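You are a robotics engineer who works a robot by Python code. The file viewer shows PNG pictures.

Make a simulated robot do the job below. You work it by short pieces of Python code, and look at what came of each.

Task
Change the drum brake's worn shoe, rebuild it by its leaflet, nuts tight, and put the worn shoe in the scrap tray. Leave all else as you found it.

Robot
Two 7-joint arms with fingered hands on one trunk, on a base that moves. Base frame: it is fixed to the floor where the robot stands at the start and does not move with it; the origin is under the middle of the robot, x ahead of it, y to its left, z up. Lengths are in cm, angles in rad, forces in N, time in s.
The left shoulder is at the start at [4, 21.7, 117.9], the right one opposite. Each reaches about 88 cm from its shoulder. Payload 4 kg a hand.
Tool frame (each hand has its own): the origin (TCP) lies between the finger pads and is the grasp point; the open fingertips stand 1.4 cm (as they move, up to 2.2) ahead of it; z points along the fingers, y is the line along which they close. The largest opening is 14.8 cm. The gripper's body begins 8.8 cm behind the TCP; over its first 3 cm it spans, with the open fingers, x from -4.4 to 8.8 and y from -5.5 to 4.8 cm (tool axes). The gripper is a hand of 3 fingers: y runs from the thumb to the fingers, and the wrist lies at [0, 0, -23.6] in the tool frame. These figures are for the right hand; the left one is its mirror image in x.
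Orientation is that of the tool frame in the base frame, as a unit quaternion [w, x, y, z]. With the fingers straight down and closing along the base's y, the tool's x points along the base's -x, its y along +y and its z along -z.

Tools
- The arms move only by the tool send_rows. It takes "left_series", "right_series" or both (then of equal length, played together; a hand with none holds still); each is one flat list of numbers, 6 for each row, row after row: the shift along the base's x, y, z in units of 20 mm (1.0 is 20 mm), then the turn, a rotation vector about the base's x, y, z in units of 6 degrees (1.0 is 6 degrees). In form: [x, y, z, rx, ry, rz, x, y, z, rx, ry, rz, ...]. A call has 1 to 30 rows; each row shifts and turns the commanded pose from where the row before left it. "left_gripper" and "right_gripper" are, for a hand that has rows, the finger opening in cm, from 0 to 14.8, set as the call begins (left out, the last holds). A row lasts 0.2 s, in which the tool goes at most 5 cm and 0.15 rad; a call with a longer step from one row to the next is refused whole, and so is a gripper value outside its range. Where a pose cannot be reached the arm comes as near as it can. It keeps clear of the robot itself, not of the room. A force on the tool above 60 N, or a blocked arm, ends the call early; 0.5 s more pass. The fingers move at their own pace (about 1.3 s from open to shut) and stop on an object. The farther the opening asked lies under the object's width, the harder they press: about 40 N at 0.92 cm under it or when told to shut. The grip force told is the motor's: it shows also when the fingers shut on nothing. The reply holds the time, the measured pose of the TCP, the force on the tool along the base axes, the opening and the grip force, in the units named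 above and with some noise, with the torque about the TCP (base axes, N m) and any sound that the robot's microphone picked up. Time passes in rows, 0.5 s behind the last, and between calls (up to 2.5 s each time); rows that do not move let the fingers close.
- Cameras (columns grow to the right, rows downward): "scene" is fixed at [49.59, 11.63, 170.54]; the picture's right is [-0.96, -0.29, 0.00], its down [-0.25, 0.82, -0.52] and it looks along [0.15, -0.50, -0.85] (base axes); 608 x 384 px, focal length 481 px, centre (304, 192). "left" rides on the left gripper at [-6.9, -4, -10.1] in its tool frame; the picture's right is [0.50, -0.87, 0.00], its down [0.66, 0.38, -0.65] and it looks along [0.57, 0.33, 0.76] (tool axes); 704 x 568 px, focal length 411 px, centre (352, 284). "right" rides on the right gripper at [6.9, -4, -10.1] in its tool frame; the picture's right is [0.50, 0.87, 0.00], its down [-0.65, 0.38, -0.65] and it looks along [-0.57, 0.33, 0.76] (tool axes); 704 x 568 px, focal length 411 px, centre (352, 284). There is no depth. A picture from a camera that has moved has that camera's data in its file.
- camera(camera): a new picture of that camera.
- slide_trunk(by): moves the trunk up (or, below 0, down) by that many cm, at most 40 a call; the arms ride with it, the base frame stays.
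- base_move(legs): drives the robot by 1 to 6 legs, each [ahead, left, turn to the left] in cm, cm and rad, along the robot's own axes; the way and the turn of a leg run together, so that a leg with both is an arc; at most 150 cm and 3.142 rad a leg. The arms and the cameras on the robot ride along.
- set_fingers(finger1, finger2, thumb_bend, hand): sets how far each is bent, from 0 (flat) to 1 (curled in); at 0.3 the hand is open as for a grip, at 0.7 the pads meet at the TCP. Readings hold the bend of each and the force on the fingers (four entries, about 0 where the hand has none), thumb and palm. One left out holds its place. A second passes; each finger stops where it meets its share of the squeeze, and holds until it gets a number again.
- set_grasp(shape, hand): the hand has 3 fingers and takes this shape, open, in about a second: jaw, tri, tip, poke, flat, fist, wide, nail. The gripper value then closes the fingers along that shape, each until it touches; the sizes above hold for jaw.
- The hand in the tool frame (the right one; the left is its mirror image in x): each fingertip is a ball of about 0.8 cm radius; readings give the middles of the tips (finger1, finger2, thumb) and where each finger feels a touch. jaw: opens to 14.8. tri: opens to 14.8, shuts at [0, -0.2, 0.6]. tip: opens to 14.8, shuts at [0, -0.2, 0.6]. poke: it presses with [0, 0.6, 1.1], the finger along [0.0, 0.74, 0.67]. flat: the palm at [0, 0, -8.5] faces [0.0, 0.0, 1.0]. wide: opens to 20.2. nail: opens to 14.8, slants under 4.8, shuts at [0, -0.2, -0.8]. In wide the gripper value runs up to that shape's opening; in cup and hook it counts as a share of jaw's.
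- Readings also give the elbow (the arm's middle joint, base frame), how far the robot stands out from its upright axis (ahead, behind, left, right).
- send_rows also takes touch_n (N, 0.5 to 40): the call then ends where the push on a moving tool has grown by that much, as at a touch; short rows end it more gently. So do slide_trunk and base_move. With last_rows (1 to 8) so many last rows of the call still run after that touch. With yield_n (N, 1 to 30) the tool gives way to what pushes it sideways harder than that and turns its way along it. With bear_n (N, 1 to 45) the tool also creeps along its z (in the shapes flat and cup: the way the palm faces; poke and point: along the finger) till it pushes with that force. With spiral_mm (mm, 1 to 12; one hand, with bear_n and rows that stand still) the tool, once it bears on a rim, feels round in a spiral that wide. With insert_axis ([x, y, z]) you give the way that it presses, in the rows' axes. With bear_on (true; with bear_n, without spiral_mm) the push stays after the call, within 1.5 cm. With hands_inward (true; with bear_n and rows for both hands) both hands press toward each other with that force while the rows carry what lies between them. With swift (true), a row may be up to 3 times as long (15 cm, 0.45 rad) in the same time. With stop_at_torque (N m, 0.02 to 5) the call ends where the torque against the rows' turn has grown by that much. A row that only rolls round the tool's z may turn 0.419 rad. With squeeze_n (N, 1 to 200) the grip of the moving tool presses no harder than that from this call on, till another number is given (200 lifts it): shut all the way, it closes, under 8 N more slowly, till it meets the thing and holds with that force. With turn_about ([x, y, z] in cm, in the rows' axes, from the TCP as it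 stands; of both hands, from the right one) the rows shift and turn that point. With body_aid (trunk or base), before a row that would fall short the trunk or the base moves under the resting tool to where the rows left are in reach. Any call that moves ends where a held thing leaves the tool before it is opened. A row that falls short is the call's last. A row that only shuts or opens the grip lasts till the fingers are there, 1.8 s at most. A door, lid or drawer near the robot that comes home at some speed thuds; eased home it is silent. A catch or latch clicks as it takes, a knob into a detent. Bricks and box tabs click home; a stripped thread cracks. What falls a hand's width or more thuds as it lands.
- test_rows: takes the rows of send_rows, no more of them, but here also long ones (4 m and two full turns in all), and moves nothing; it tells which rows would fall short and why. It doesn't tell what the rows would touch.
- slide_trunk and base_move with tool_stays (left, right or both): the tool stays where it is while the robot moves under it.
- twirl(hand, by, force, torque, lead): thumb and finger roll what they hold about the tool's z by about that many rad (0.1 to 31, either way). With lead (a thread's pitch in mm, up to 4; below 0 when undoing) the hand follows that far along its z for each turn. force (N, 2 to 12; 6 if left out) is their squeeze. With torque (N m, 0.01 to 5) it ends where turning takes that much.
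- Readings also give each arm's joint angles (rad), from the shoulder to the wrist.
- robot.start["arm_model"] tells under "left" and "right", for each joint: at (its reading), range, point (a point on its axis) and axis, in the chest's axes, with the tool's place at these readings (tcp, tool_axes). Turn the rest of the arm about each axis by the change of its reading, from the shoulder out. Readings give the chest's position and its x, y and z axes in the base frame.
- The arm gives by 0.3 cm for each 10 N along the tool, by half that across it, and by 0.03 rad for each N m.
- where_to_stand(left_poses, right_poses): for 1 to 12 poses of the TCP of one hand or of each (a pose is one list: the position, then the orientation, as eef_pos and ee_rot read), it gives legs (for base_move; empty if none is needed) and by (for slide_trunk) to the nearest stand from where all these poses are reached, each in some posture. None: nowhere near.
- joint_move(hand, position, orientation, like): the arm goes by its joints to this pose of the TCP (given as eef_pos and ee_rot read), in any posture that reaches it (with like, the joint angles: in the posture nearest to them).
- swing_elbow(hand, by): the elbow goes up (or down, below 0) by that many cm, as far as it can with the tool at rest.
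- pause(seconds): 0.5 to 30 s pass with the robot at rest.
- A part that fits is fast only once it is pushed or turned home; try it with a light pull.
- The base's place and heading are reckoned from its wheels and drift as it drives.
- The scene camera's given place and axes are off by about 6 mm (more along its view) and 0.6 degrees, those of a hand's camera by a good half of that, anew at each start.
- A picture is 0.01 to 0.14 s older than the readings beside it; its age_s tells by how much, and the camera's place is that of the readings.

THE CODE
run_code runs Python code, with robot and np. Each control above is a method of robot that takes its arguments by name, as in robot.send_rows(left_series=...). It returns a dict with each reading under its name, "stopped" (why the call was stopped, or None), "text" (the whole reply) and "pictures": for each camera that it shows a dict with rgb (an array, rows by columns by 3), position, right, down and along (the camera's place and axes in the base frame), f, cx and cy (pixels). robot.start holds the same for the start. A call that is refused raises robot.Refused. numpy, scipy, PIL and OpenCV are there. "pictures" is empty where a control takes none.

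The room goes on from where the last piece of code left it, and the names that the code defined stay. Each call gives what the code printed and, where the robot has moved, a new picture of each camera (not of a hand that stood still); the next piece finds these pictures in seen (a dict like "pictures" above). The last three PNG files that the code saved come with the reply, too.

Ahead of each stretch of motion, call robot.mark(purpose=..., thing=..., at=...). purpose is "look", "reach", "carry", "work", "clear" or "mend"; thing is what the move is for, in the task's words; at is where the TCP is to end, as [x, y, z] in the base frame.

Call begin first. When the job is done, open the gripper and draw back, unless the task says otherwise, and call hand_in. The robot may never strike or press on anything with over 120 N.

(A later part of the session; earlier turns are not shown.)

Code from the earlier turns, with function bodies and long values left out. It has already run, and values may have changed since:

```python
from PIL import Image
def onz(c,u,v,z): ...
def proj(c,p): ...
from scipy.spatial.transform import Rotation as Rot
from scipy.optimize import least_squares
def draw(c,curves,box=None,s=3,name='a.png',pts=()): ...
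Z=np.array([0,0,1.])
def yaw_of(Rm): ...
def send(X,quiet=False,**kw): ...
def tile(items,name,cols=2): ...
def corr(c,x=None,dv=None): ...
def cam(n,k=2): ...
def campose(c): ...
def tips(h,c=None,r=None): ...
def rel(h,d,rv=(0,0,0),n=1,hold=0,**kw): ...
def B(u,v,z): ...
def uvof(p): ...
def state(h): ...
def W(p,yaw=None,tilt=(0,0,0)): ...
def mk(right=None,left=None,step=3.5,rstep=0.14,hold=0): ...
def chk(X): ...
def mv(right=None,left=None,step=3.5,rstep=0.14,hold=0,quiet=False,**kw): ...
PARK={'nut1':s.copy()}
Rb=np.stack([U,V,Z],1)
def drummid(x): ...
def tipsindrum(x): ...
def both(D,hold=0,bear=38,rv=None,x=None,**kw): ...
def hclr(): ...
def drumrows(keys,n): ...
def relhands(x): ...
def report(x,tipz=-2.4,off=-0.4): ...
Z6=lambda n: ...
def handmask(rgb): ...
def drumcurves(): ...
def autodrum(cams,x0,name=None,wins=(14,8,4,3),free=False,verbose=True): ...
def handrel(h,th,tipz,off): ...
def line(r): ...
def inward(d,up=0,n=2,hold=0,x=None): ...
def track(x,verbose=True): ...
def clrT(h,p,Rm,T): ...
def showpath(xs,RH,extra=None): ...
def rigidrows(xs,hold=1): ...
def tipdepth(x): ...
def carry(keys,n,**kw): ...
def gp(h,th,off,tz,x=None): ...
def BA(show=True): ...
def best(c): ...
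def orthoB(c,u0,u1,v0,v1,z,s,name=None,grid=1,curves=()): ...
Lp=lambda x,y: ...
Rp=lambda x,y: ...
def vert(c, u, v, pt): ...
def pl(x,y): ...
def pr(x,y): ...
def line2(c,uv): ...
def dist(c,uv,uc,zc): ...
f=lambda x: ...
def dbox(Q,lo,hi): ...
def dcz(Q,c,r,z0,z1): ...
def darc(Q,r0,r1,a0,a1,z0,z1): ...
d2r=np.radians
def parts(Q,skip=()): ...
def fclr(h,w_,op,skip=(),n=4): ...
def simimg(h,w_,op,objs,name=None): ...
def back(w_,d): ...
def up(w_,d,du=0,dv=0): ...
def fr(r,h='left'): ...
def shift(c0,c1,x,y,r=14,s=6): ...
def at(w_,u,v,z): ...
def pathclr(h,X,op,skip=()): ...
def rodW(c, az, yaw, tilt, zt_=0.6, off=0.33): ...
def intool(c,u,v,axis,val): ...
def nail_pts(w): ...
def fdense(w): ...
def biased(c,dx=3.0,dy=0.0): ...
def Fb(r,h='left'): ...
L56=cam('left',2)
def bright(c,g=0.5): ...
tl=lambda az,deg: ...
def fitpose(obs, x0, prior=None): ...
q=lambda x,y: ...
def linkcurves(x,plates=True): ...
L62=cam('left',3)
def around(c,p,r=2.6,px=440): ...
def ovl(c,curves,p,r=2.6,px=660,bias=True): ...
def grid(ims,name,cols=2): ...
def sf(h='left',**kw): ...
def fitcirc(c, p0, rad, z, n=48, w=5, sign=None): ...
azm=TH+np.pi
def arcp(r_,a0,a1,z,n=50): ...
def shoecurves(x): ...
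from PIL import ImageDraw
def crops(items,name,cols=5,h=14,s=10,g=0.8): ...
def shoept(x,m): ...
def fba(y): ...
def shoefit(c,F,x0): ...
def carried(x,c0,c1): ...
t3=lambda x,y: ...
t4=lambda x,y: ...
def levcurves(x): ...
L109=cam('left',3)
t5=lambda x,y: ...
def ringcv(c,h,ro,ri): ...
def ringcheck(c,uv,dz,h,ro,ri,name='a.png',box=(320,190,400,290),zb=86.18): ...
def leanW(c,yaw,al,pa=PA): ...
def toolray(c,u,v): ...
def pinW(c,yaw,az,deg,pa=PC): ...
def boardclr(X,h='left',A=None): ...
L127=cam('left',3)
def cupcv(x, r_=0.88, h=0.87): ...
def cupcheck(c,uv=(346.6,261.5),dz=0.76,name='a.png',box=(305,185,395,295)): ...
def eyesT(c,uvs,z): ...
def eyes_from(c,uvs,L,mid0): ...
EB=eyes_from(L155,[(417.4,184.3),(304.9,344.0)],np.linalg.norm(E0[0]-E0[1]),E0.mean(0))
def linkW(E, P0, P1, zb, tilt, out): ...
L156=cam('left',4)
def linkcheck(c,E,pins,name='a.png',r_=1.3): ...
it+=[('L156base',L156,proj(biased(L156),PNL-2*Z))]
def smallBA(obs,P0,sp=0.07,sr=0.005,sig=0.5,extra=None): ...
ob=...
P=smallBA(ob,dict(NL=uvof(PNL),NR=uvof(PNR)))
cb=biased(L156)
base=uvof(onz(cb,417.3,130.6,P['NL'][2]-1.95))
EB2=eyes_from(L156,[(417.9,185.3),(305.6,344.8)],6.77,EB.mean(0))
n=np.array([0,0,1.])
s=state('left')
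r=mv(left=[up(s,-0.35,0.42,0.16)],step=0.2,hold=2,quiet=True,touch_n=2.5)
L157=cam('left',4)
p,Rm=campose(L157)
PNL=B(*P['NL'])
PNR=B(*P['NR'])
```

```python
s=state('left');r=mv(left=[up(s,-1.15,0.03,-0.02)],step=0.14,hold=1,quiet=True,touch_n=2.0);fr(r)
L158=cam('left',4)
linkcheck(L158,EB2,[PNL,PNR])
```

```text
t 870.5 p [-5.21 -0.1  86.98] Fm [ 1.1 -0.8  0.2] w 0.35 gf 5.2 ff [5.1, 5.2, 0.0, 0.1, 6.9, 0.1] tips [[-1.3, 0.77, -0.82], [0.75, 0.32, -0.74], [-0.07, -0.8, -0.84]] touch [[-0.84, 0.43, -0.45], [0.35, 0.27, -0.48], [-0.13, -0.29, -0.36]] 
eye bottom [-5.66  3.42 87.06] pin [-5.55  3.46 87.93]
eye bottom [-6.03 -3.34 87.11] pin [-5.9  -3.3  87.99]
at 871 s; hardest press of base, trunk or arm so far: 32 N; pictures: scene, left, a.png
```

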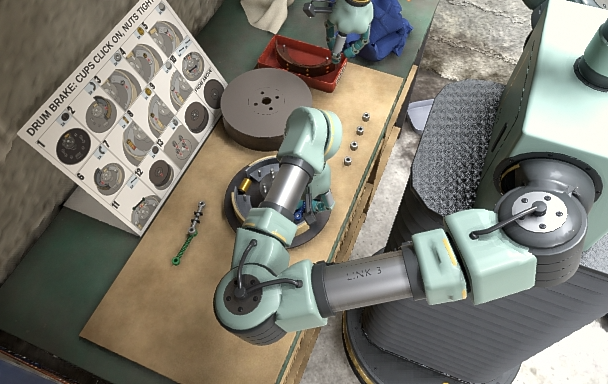

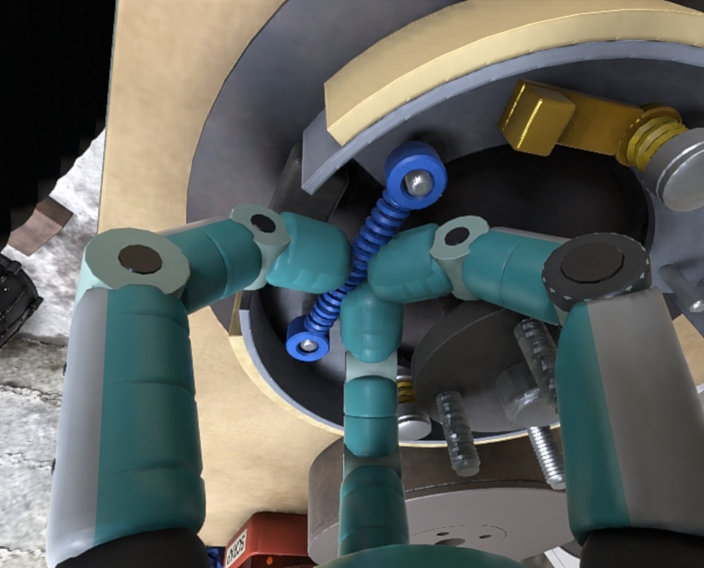

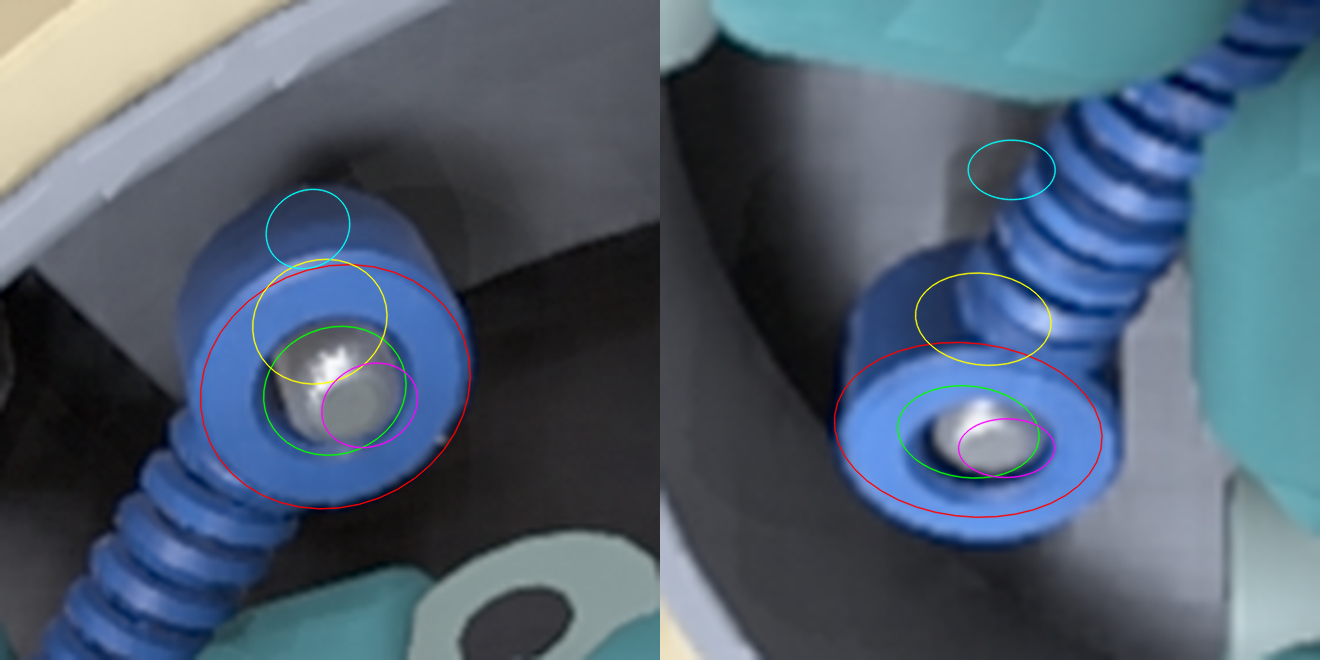

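```python
s=state('left');r=mv(left=[up(s,-1.15,0.06,-0.05)],step=0.18,hold=1,quiet=True,touch_n=2.2);fr(r)
L159=cam('left',3)
linkcheck(L159,EB2,[PNL,PNR])
```

```text
t 872.7 p [-5.16  0.04 85.88] Fm [1.1 1.  2. ] w 0.37 gf 4.9 ff [5.9, 5.7, 0.1, 0.1, 7.3, 0.0] tips [[-1.3, 0.77, -0.82], [0.75, 0.32, -0.74], [-0.07, -0.8, -0.84]] touch [[-0.88, 0.46, -0.46], [0.32, 0.07, -0.49], [-0.13, -0.32, -0.38]] 
eye bottom [-5.54  3.43 85.94] pin [-5.55  3.46 87.93]
eye bottom [-5.91 -3.33 85.98] pin [-5.9  -3.3  87.99]
at 873 s; hardest press of base, trunk or arm so far: 32 N; pictures: scene, left, a.png
```

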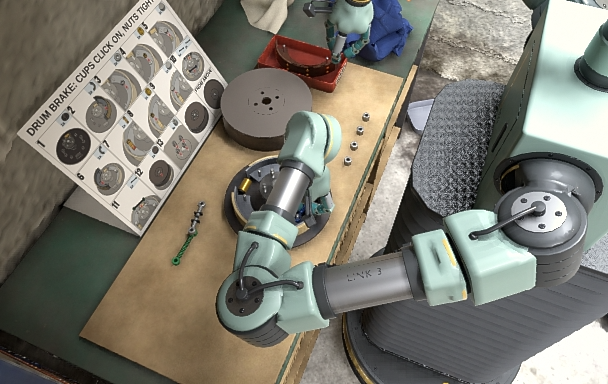

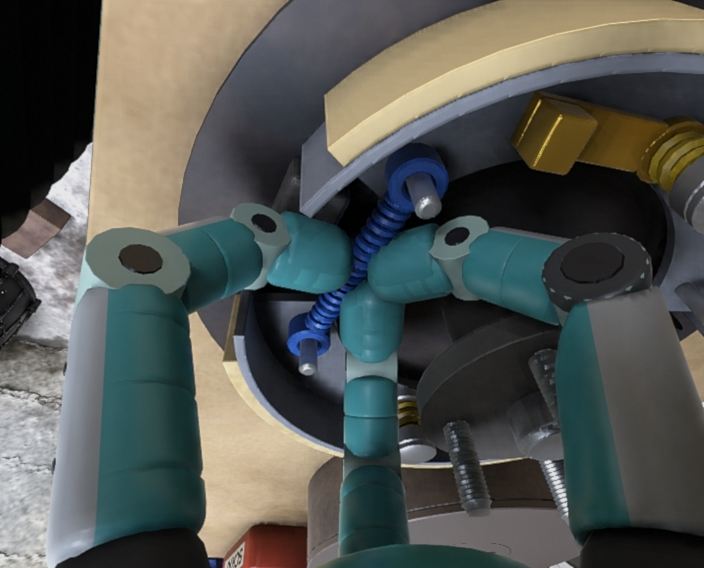

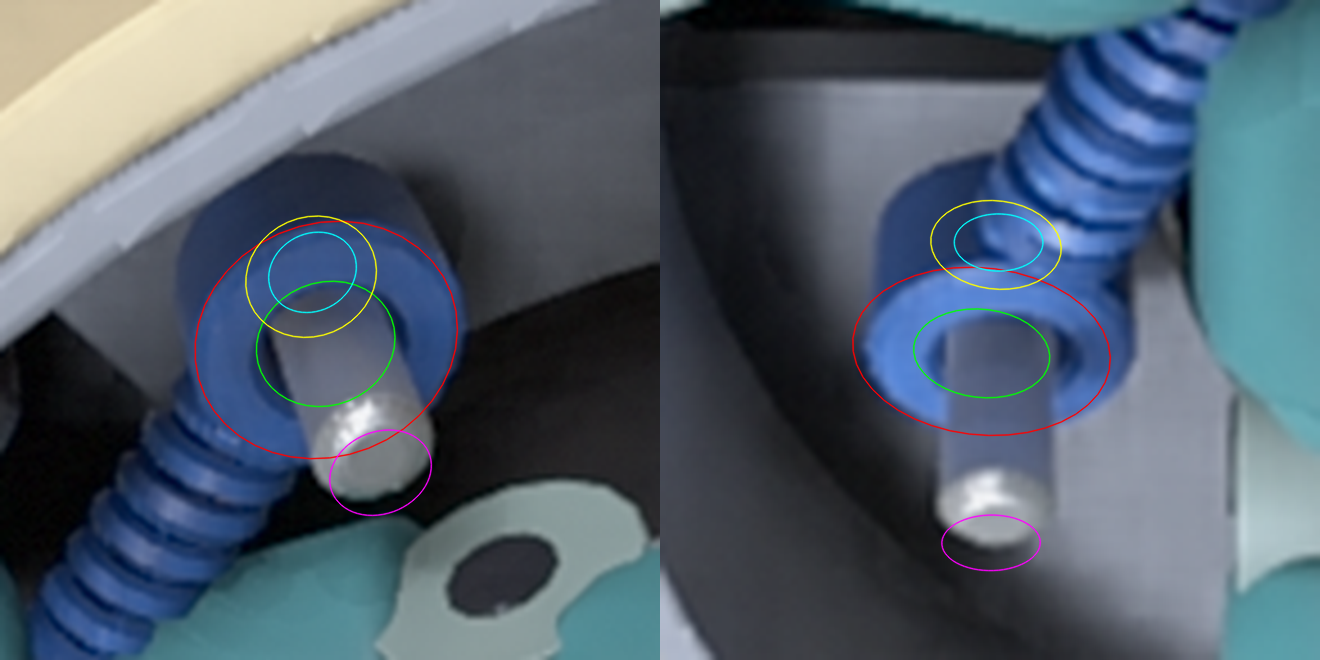

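```python
robot.mark(purpose='clear',thing='blue return spring',at=[float(a) for a in B(-5.7,0,89.5)])
r=rel('left',Z*0.08,n=1,hold=2,quiet=True,left_gripper=2.0,squeeze_n=200);fr(r)
s=state('left')
r=mv(left=[up(s,0.7,-0.15),up(s,1.8,-0.35),up(s,3.6,-0.9)],step=0.5,quiet=True,touch_n=5);fr(r)
L160=cam('left',3)
print(uvof(PARK['strut'][:3]),PARK['strut'][3:])
draw(biased(bright(L160,0.7)),[],(200,20,560,380),3.3,'a.png');
```

```text
t 874.8 p [-5.17 -0.06 85.99] Fm [ 0.5 -0.   3. ] w 2.34 gf 0.1 ff [4.3, 0.0, 0.1, 0.0, 0.0, 0.0] tips [[-2.16, 1.26, -0.79], [1.62, 0.86, -0.79], [0.04, -1.78, -0.87]] touch [[-2.17, 1.22, 0.04], None, None] 
t 877.2 p [-6.05 -0.04 89.37] Fm [-0.3 -0.8  0. ] w 2.04 gf 0.0 ff [0.0, 0.0, 0.0, 0.1, 0.0, 0.0] tips [[-1.62, 0.96, -0.89], [1.62, 0.86, -0.79], [0.04, -1.78, -0.87]] touch None 
[13.66  9.45 83.94] [ 1.83  0.05 -0.17  0.  ]
at 877 s; hardest press of base, trunk or arm so far: 32 N; pictures: scene, left, a.png
```

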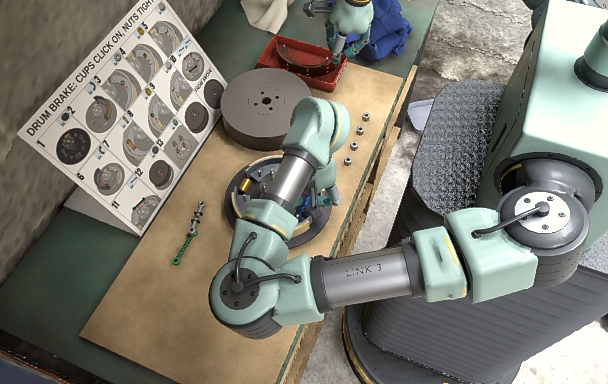

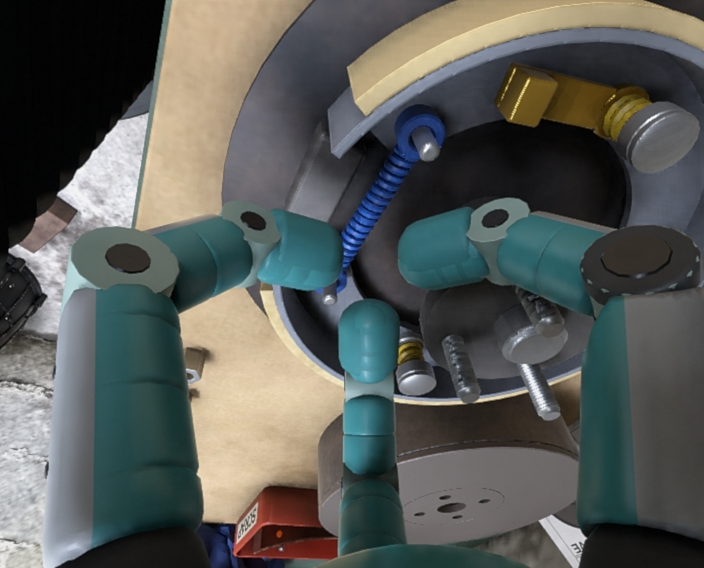

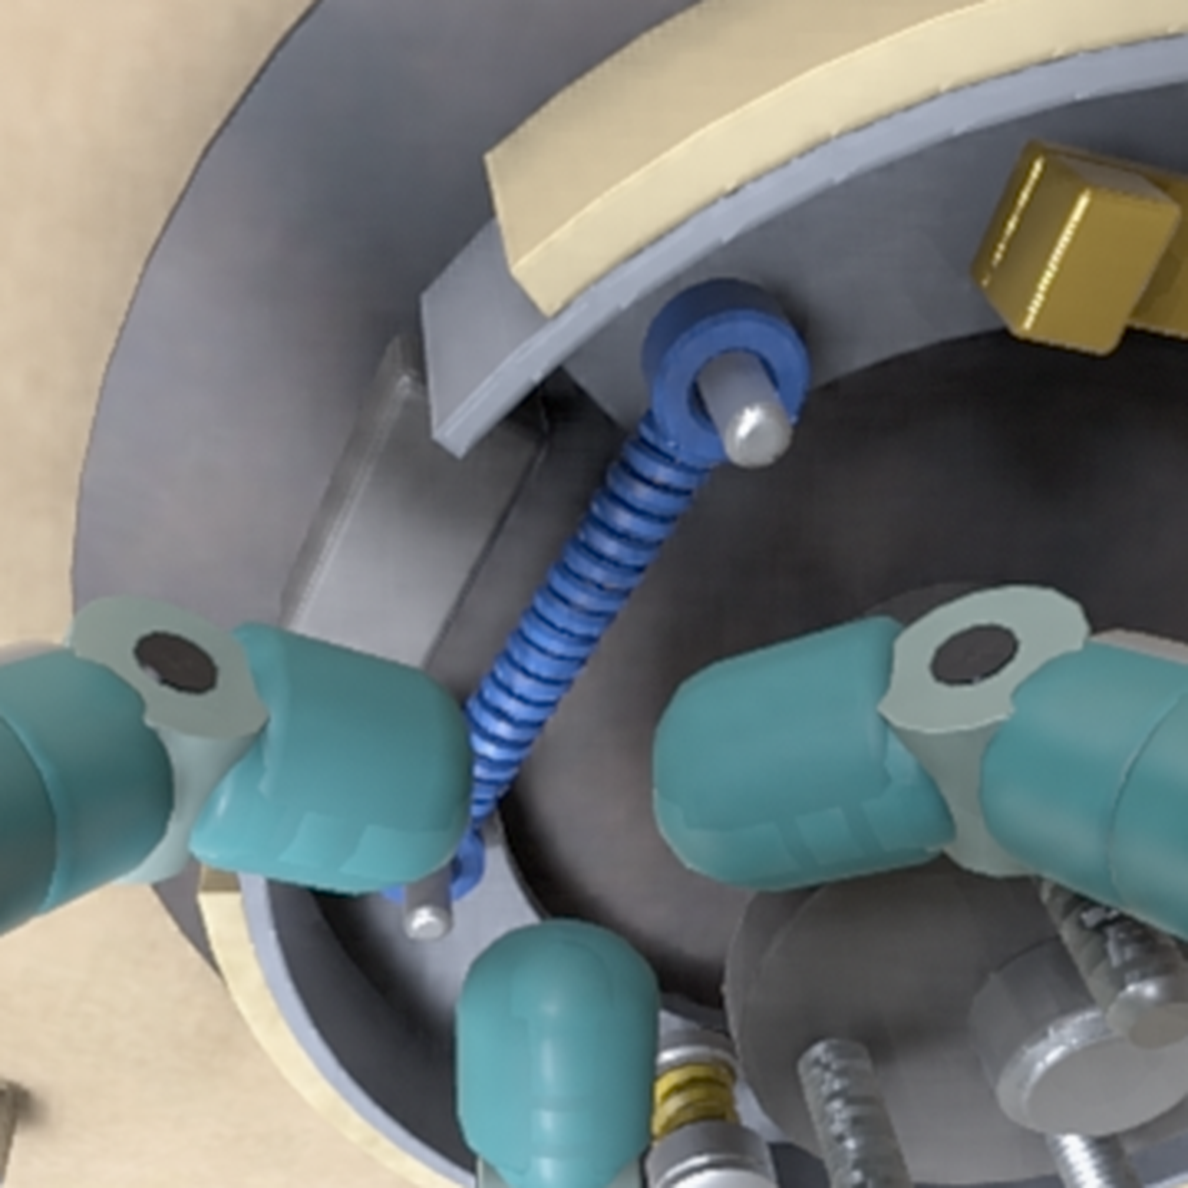

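```python
ims=[]
for i in range(54,64):
    c=globals()['L%d'%i];p,Rm=campose(c);print(i,uvof(p).round(2),round(yaw_of(Rm),2),(Rb.T@Rm[:,2]).round(2))
    im=Image.fromarray(np.asarray(bright(c,0.75)['rgb']).astype(np.uint8)).crop((220,130,520,400)).resize((420,378),Image.LANCZOS);ImageDraw.Draw(im).text((4,4),'L%d'%i,fill=(255,255,0));ims.append(np.array(im))
grid(ims,'a.png',4)
ims=[]
for nm in ('L109','L113','L99','L104','L127','L98'):
    c=globals()[nm];ims.append(ovl(c,[],B(13.8,9.7,84),r=4.6,px=500))
grid(ims,'b.png',3)
```

```text
54 [ 5.56 -0.38 85.51] 1.48 [ 0.17 -0.   -0.99]
55 [ 5.5  -0.29 86.22] 1.48 [ 0.17 -0.   -0.99]
56 [ 5.79 -0.3  85.79] 1.48 [ 0.12  0.   -0.99]
57 [ 5.79 -0.32 85.76] 1.48 [ 0.11  0.   -0.99]
58 [ 5.56 -0.27 86.64] 1.47 [ 0.12  0.   -0.99]
59 [ 5.69 -0.33 87.21] 1.47 [ 0.17 -0.   -0.99]
60 [13.85  9.55 85.55] 1.83 [ 0.16  0.06 -0.98]
61 [13.68  9.3  83.82] 1.83 [ 0.16  0.06 -0.98]
62 [13.67  9.3  83.85] 1.83 [ 0.16  0.06 -0.98]
63 [-5.83  0.01 88.13] 2.52 [ 0.07 -0.   -1.  ]
at 877 s; hardest press of base, trunk or arm so far: 32 N; pictures: a.png, b.png
```

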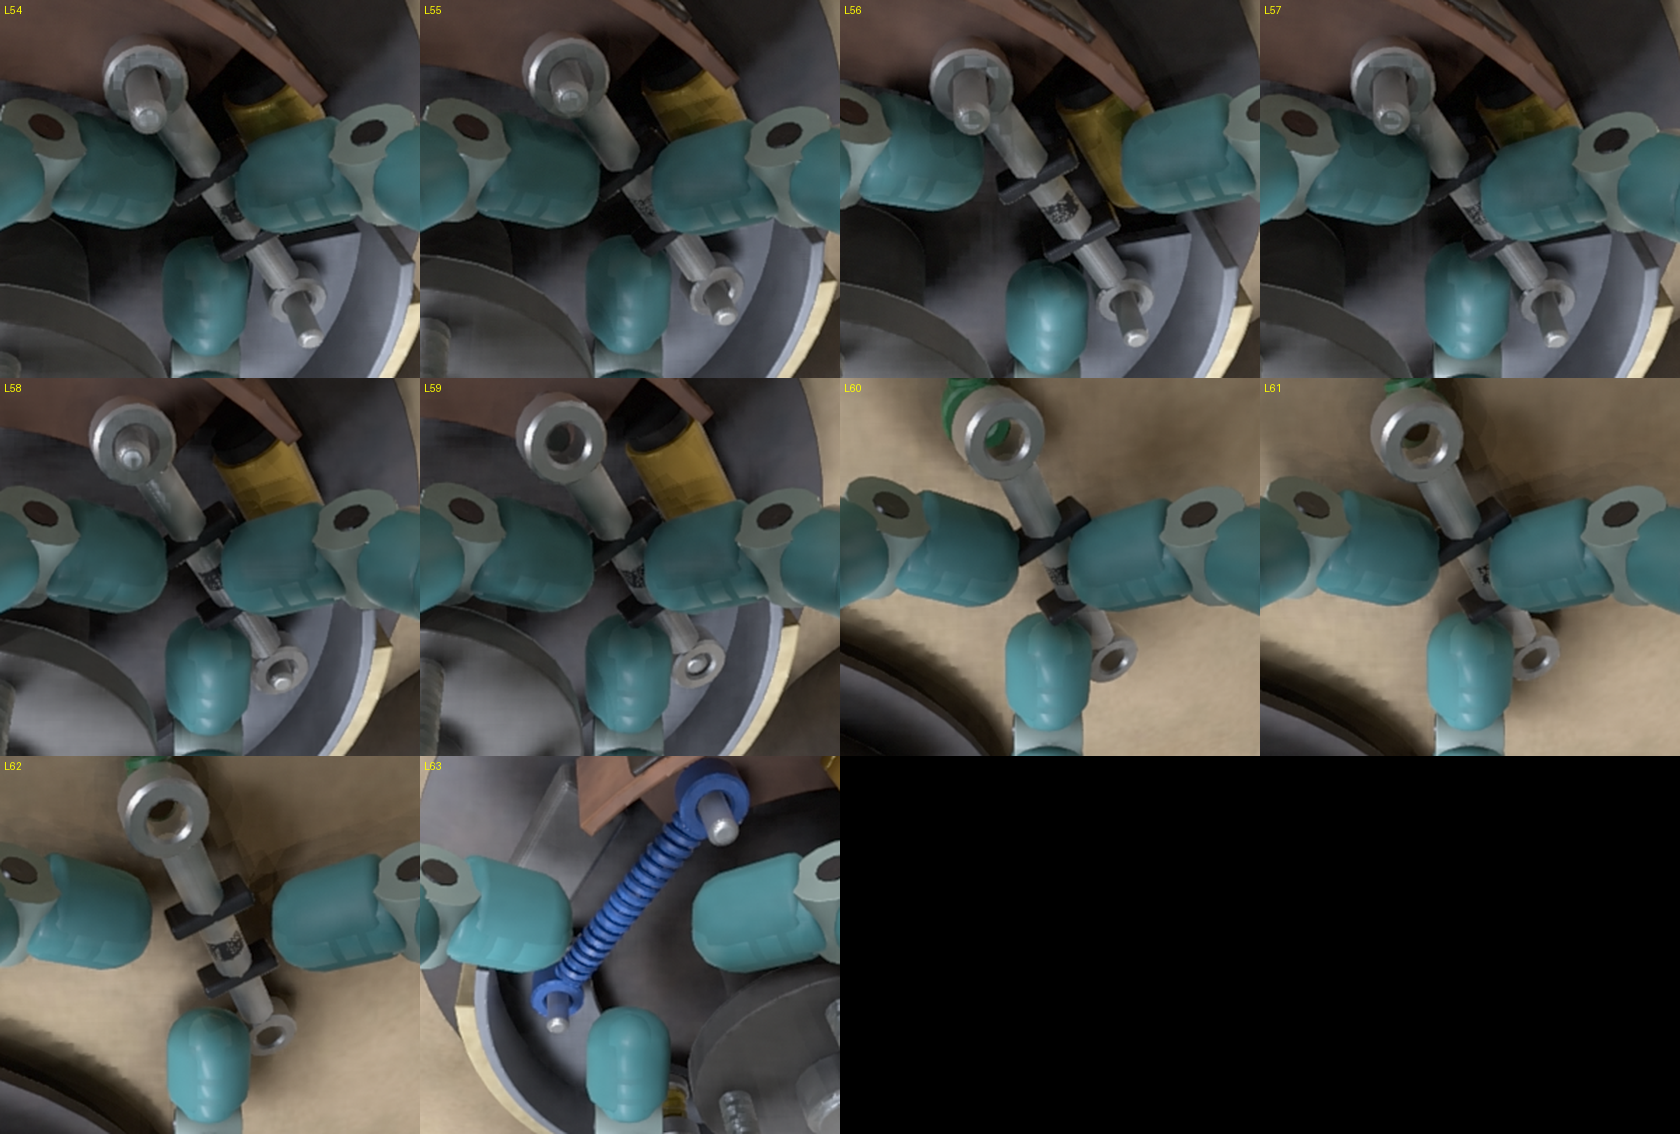

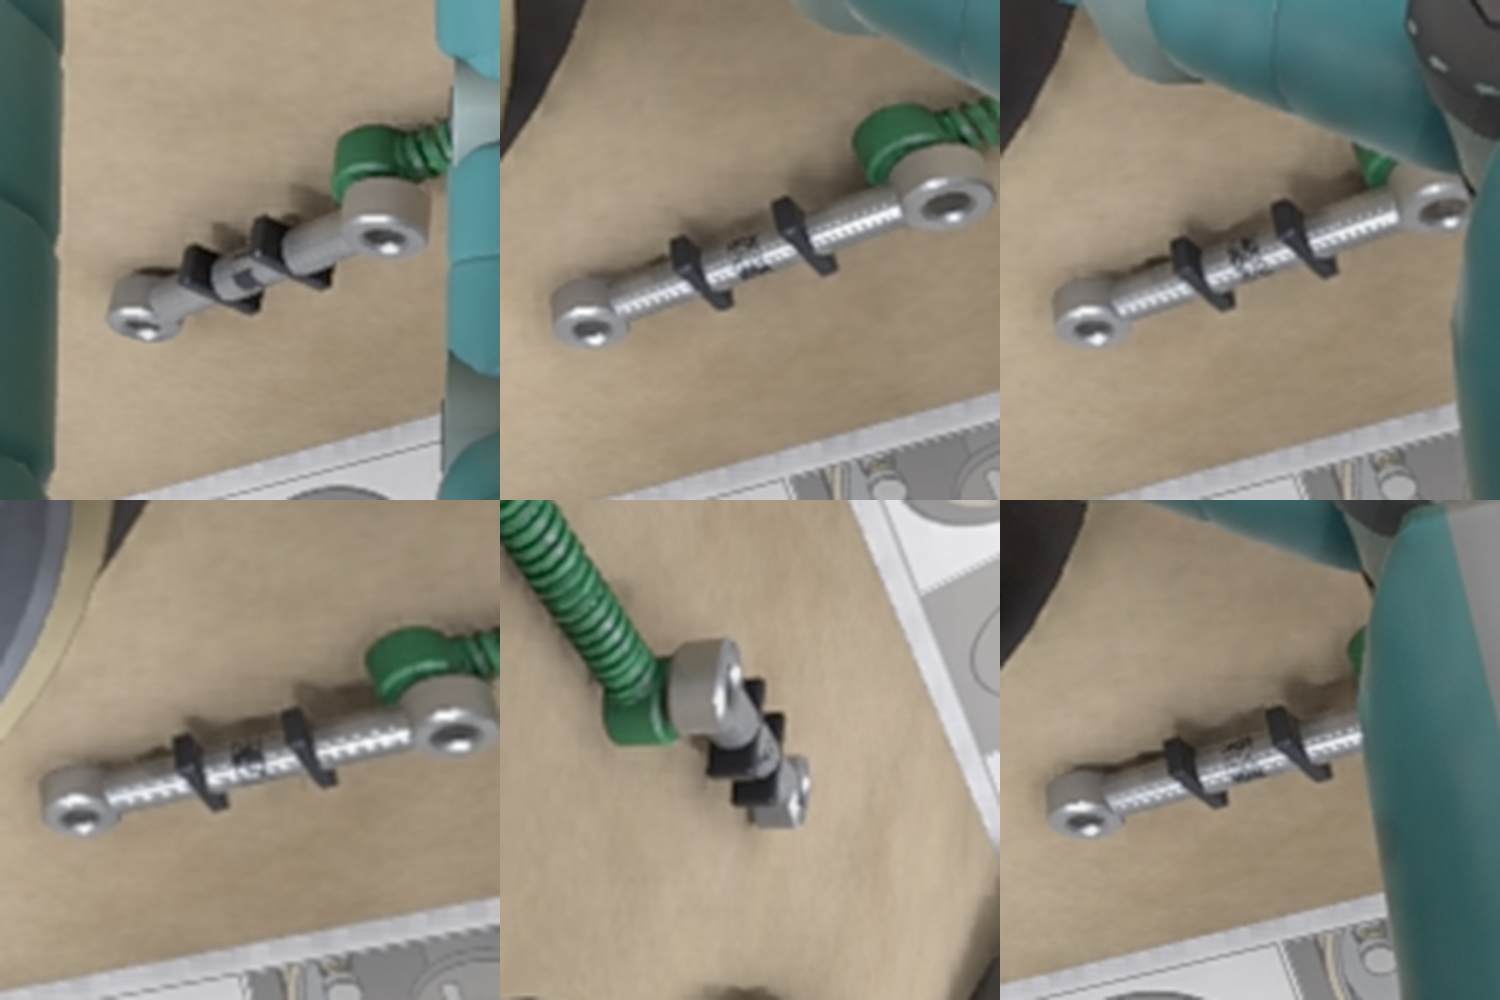

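```python
ys=1.477+d2r(13.5)
g=W(B(13.85,9.7,83.3),ys)
robot.mark(purpose='reach',thing='adjuster strut',at=[float(a) for a in g[:3]])
ks=[W(B(-6,5,91),2.35,tl(azm,3)),W(B(0,11,91),2.15),W(B(8.5,11.5,89.8),1.9),up(g,4.2,-0.5),up(g,2.6)]
X=mk(left=ks,step=2.6,rstep=0.12,hold=2);print(chk(X)[:40]);pathclr('left',X,-3.3)
r=send(X,quiet=True,left_gripper=3.3);fr(r)
L161=cam('left',4)
xs=np.array([13.83,9.7,84.05,d2r(7),0,d2r(13.5)])
grid([ovl(c,linkcurves(xs),B(13.8,9.7,84),r=4.6,px=700) for c in (L161,L62,L127,L109)],'a.png')
```

```text
every row is in reach
left fingertips at
17 rows [('studs', (0.62, 4)), ('flange', (0.72, 0)), ('rimL', (1.56, 0)), ('pins', (1.81, 0))]
t 880.7 p [13.8   9.66 85.84] Fm [ 0.2 -0.   0.2] w 3.14 gf 0.0 ff [0.0, 0.0, 0.0, 0.0, 0.0, 0.0] tips [[-2.03, 1.15, -0.82], [2.03, 1.21, -0.86], [-0.02, -2.47, -0.79]] touch None
at 881 s; hardest press of base, trunk or arm so far: 32 N; pictures: scene, left, a.png
```

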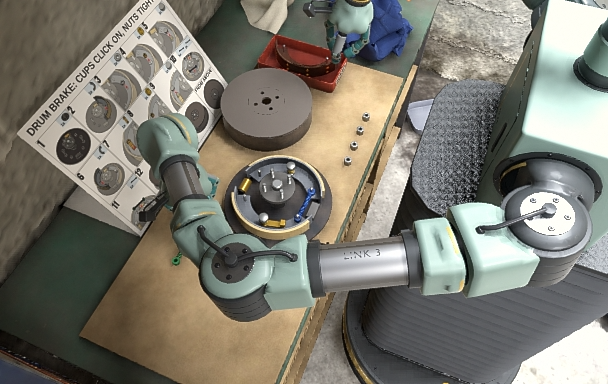

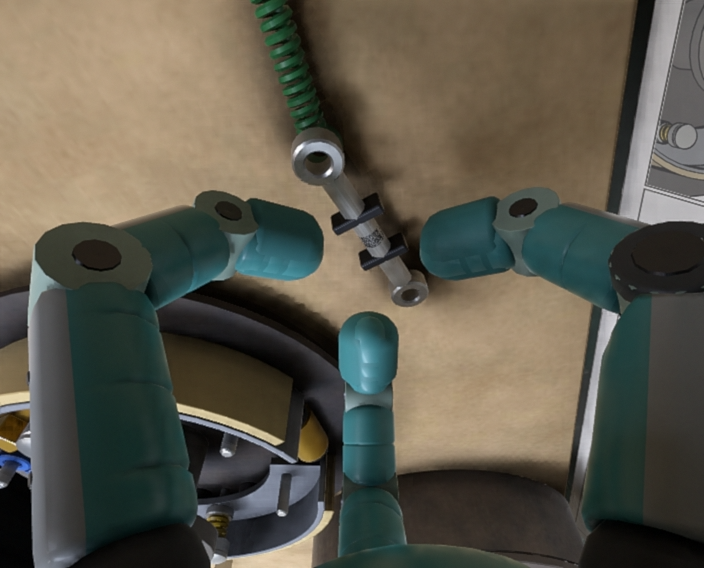

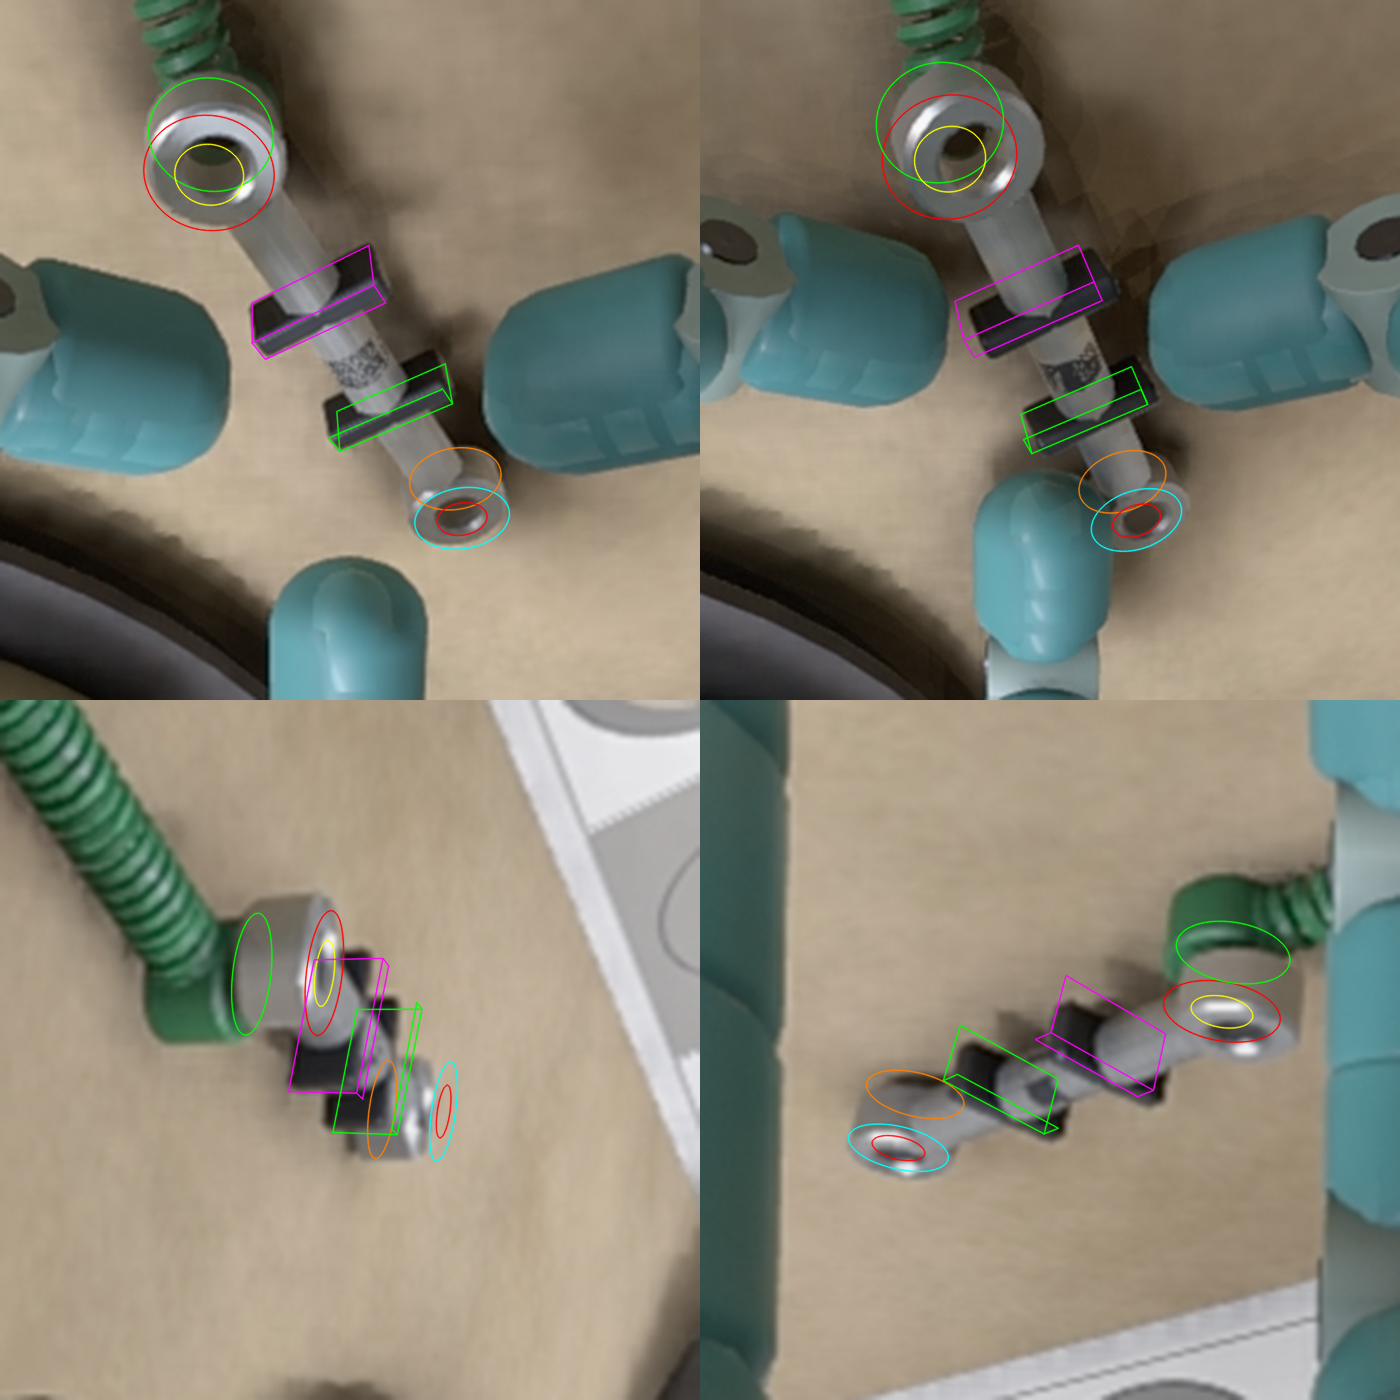

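```python
ys=1.477+d2r(12.3)
p,Rm=campose(L161);s=state('left');off=uvof(p)-uvof(s[:3]);print(off.round(2))
g=W(B(13.78-0.5*off[0],9.76-0.5*off[1],83.3),ys,tl(ys+np.pi,2))
r=mv(left=[up(g,1.3),up(g,0.45)],step=0.6,quiet=True,touch_n=4);fr(r)
r=mv(left=[up(g,-0.3)],step=0.12,quiet=True,touch_n=2.0);fr(r)
L162=cam('left',3);xs=np.array([13.88,9.77,84.05,d2r(7.3),0,d2r(12.3)])
grid([ovl(c,linkcurves(xs),B(13.8,9.7,84),r=4.4,px=750) for c in (L162,L56)][:1],'a.png',1)
print(uvof(campose(L162)[0]).round(2),[uvof(t).round(2) for t in tips('left',L162)])
```

```text
[-0.06 -0.05 -0.14]
t 882.3 p [13.93  9.9  83.65] Fm [-0.3  0.2  0.6] w 3.14 gf 0.0 ff [0.0, 0.0, 0.1, 0.2, 0.1, 0.0] tips [[-2.03, 1.15, -0.82], [2.03, 1.21, -0.86], [-0.02, -2.47, -0.79]] touch None 
t 884.7 p [13.82  9.76 83.18] Fm [-0.   0.4  1.8] w 3.29 gf 0.1 ff [0.0, 1.2, 0.0, 0.1, 0.5, 0.1] tips [[-2.03, 1.15, -0.82], [2.03, 1.21, -0.86], [-0.02, -2.47, -0.79]] touch [None, [1.93, 0.86, -0.12], [0.14, -2.29, -0.04]] stopped in row 9 (left hand): the force on the tool changed by as much as was asked; the commanded pose now lies on the row's line, as far along as the tool got
[13.92  9.67 83.2 ] [array([12.37, 11.39, 84.08]), array([13.17,  7.41, 84.  ]), array([16.33, 10.19, 83.98])]
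at 885 s; hardest press of base, trunk or arm so far: 32 N; pictures: scene, left, a.png
```

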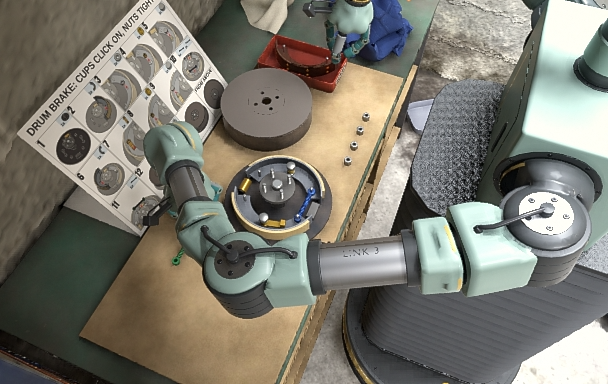

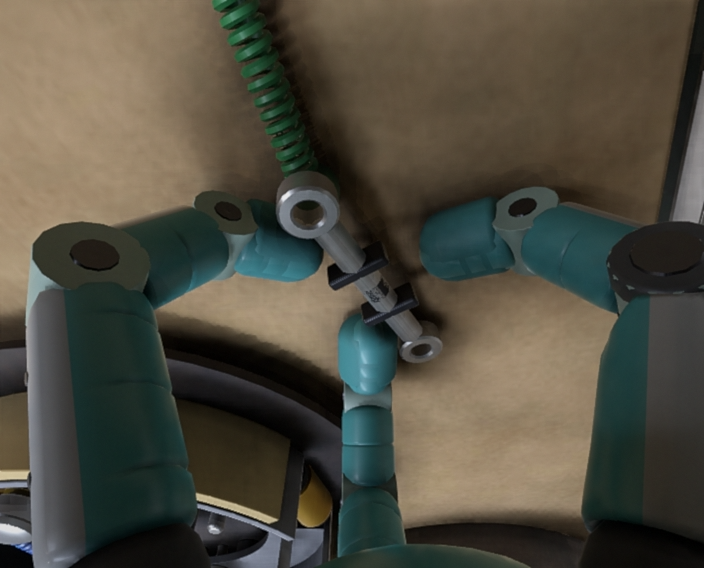

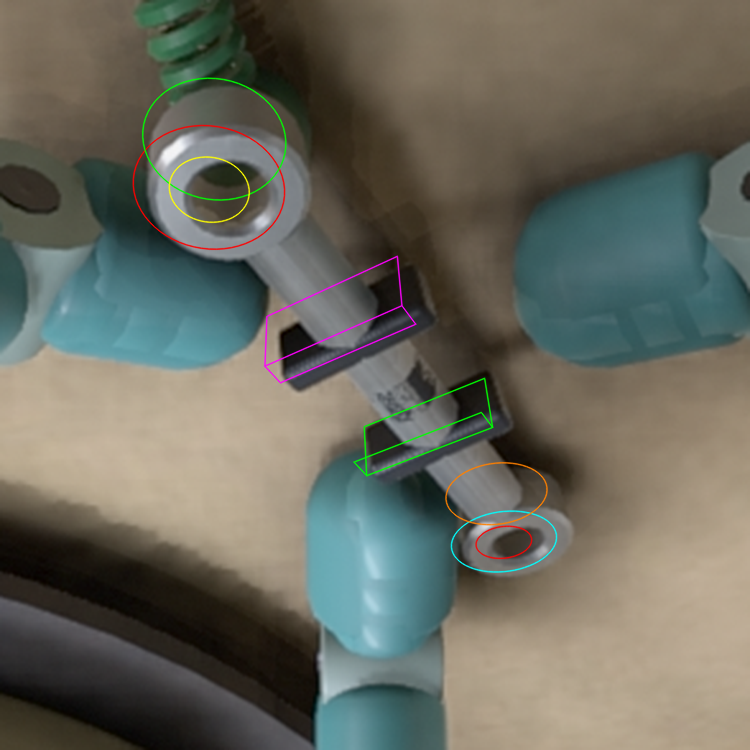

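```python
r=rel('left',Z*0,n=8,quiet=True,left_gripper=0,squeeze_n=8);fr(r)
for i in range(2):
    if r['left_gripper_force']>5.5: break
    r=rel('left',Z*0,n=4,quiet=True);fr(r)
L163=cam('left',3)
tile([(bright(c,0.7),(250,150,480,390),3.2) for c in (L162,L163)],'a.png')
```

```text
t 887.0 p [13.86  9.78 83.17] Fm [-0.1 -0.1  0.9] w 1.15 gf 6.8 ff [1.0, 6.9, 0.0, 0.0, 8.3, 0.0] tips [[-0.82, 0.54, -0.87], [1.11, 0.68, -0.88], [-0.08, -1.61, -0.82]] touch [[-1.39, -0.02, -1.03], [1.03, 0.38, -0.88], [0.04, -1.08, -0.89]]
at 887 s; hardest press of base, trunk or arm so far: 32 N; pictures: scene, left, a.png
```

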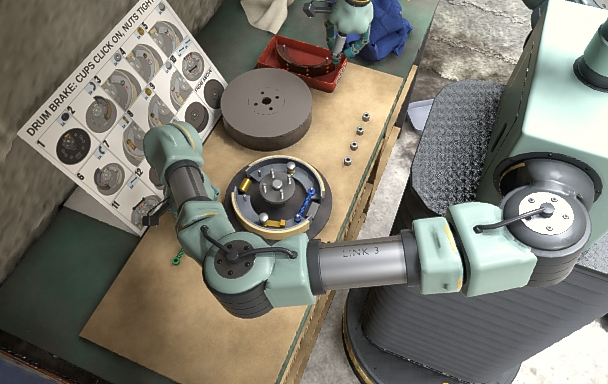

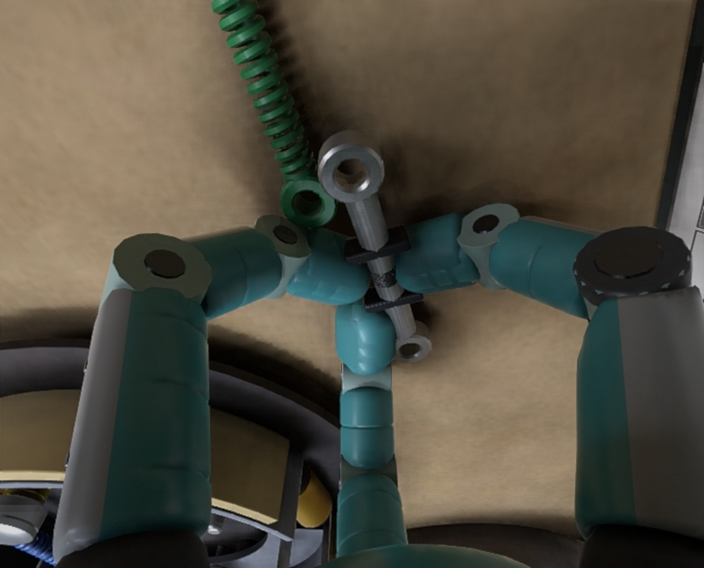

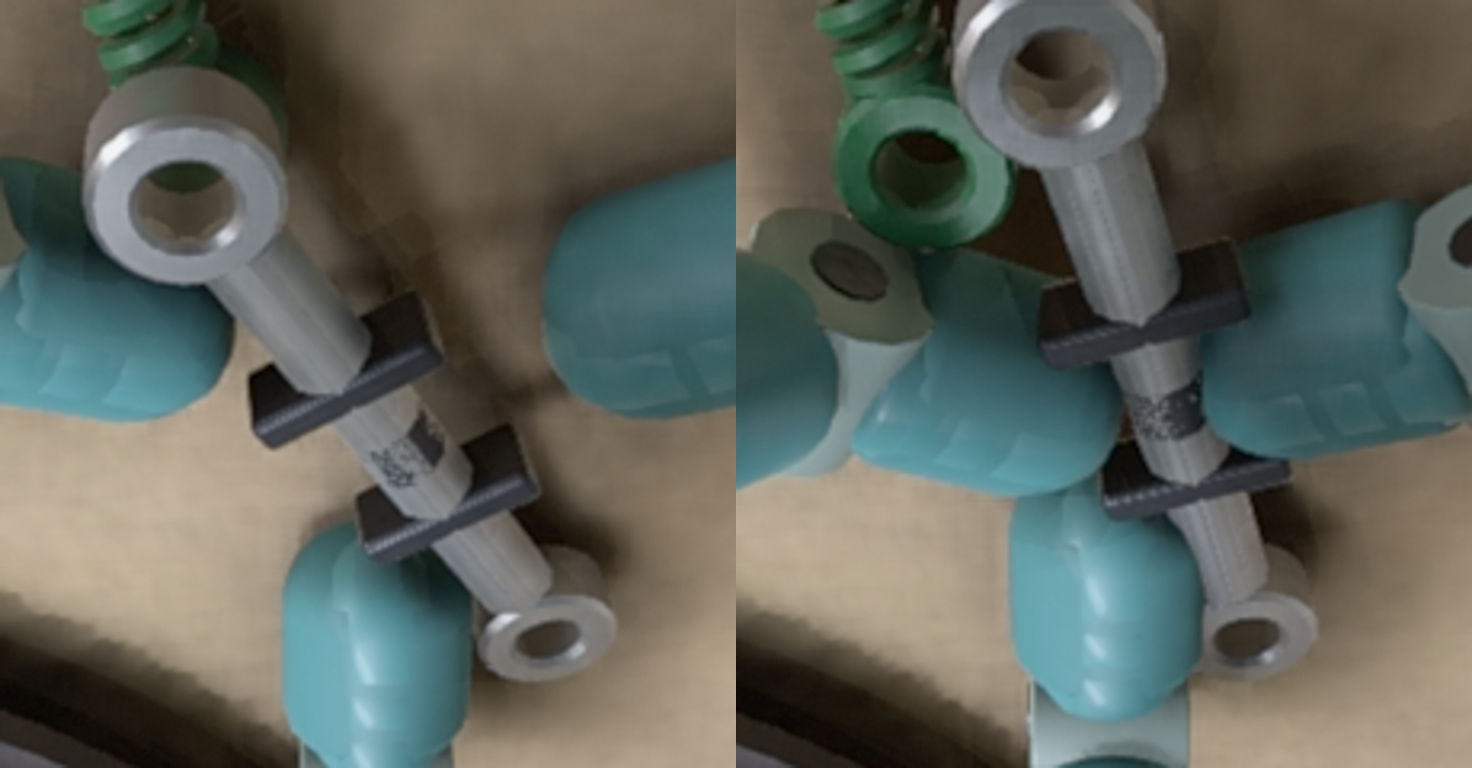

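```python
def strutfit(c,F,x0,prior=None):
    M=dict(eL=(0,3.37,0.4),eR=(0,-3.37,0.4),aLi=(-.85,.82,.33),aLo=(.85,.82,.33),bLi=(-.85,1.13,-.33),bLo=(.85,1.13,-.33),aRi=(-.85,-1.13,.33),aRo=(.85,-1.13,.33),bRi=(-.85,-.82,-.33),bRo=(.85,-.82,-.33))
    x,e=fitpose([(biased(c),M[k],F[k]) for k in F],x0,prior);print('strut',x[:3].round(2),np.degrees(x[3:]).round(1),e);return x
t32=lambda x,y:(250+x/3.2,150+y/3.2)
x62=strutfit(L162,dict(eL=t32(183,205),eR=t32(548,638),aLi=t32(272,449),aLo=t32(445,362),bLi=t32(249,376),bLo=t32(416,291),aRi=t32(380,567),aRo=t32(541,494),bRo=t32(511,425),bRi=t32(355,495)),xs,prior=lambda x:np.array([(x[2]-84.05)/0.05]))
t33=lambda x,y:(250+(x-736)/3.2,150+y/3.2)
x63=strutfit(L163,dict(eL=t33(1058,80),eR=t33(1247,640),aLi=t33(1053,367),aLo=t33(1251,316),bLi=t33(1041,290),bLo=t33(1230,239),aRi=t33(1110,521),aRo=t33(1291,479)),x62)
p,Rm=campose(L163);Rs=Rb@Rot.from_rotvec(x63[3:]).as_matrix();print('in tool',((B(*x63[:3])-p)@Rm).round(2),(Rm.T@Rs).round(2))
print('tips in strut',[((t-B(*x63[:3]))@Rs).round(2) for t in tips('left',L163)]);print('touch in strut',[((p+Rm@np.array(t)-B(*x63[:3]))@Rs).round(2) for t in r['left_touch']])
grid([ovl(c,linkcurves(x),B(14.2,10,84),r=4.4,px=750) for c,x in ((L162,x62),(L163,x63))],'a.png')
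```

```text
strut [14.05  9.66 84.11] [ 7.3  4.4 12.7] [ 1.1  0.8  1.   2.   0.4 -0.6 -0.8  0.4  0.4  0.1 -0.5  0.1 -0.1 -1.7 -1.5 -1.  -0.6 -0.6  0.5 -0.   1.3]
strut [14.57 10.2  84.22] [ 5.1  2.3 -1.4] [ 0.6 -0.   0.4  0.9 -0.8  0.1 -0.4  0.4 -1.   0.3  0.6  0.4  0.6 -1.2 -0.  -0.9]
in tool [-0.4  -0.71 -1.01] [[ 0.23 -0.97  0.06]
 [-0.97 -0.23 -0.02]
 [ 0.03 -0.06 -1.  ]]
tips in strut [array([-1.31,  0.11, -0.19]), array([-0.99, -1.8 , -0.06]), array([ 0.95, -0.11, -0.16])]
touch in strut [array([-0.9 ,  0.8 , -0.06]), array([-0.72, -1.65, -0.06]), array([ 0.47, -0.35, -0.09])]
at 887 s; hardest press of base, trunk or arm so far: 32 N; pictures: a.png
```

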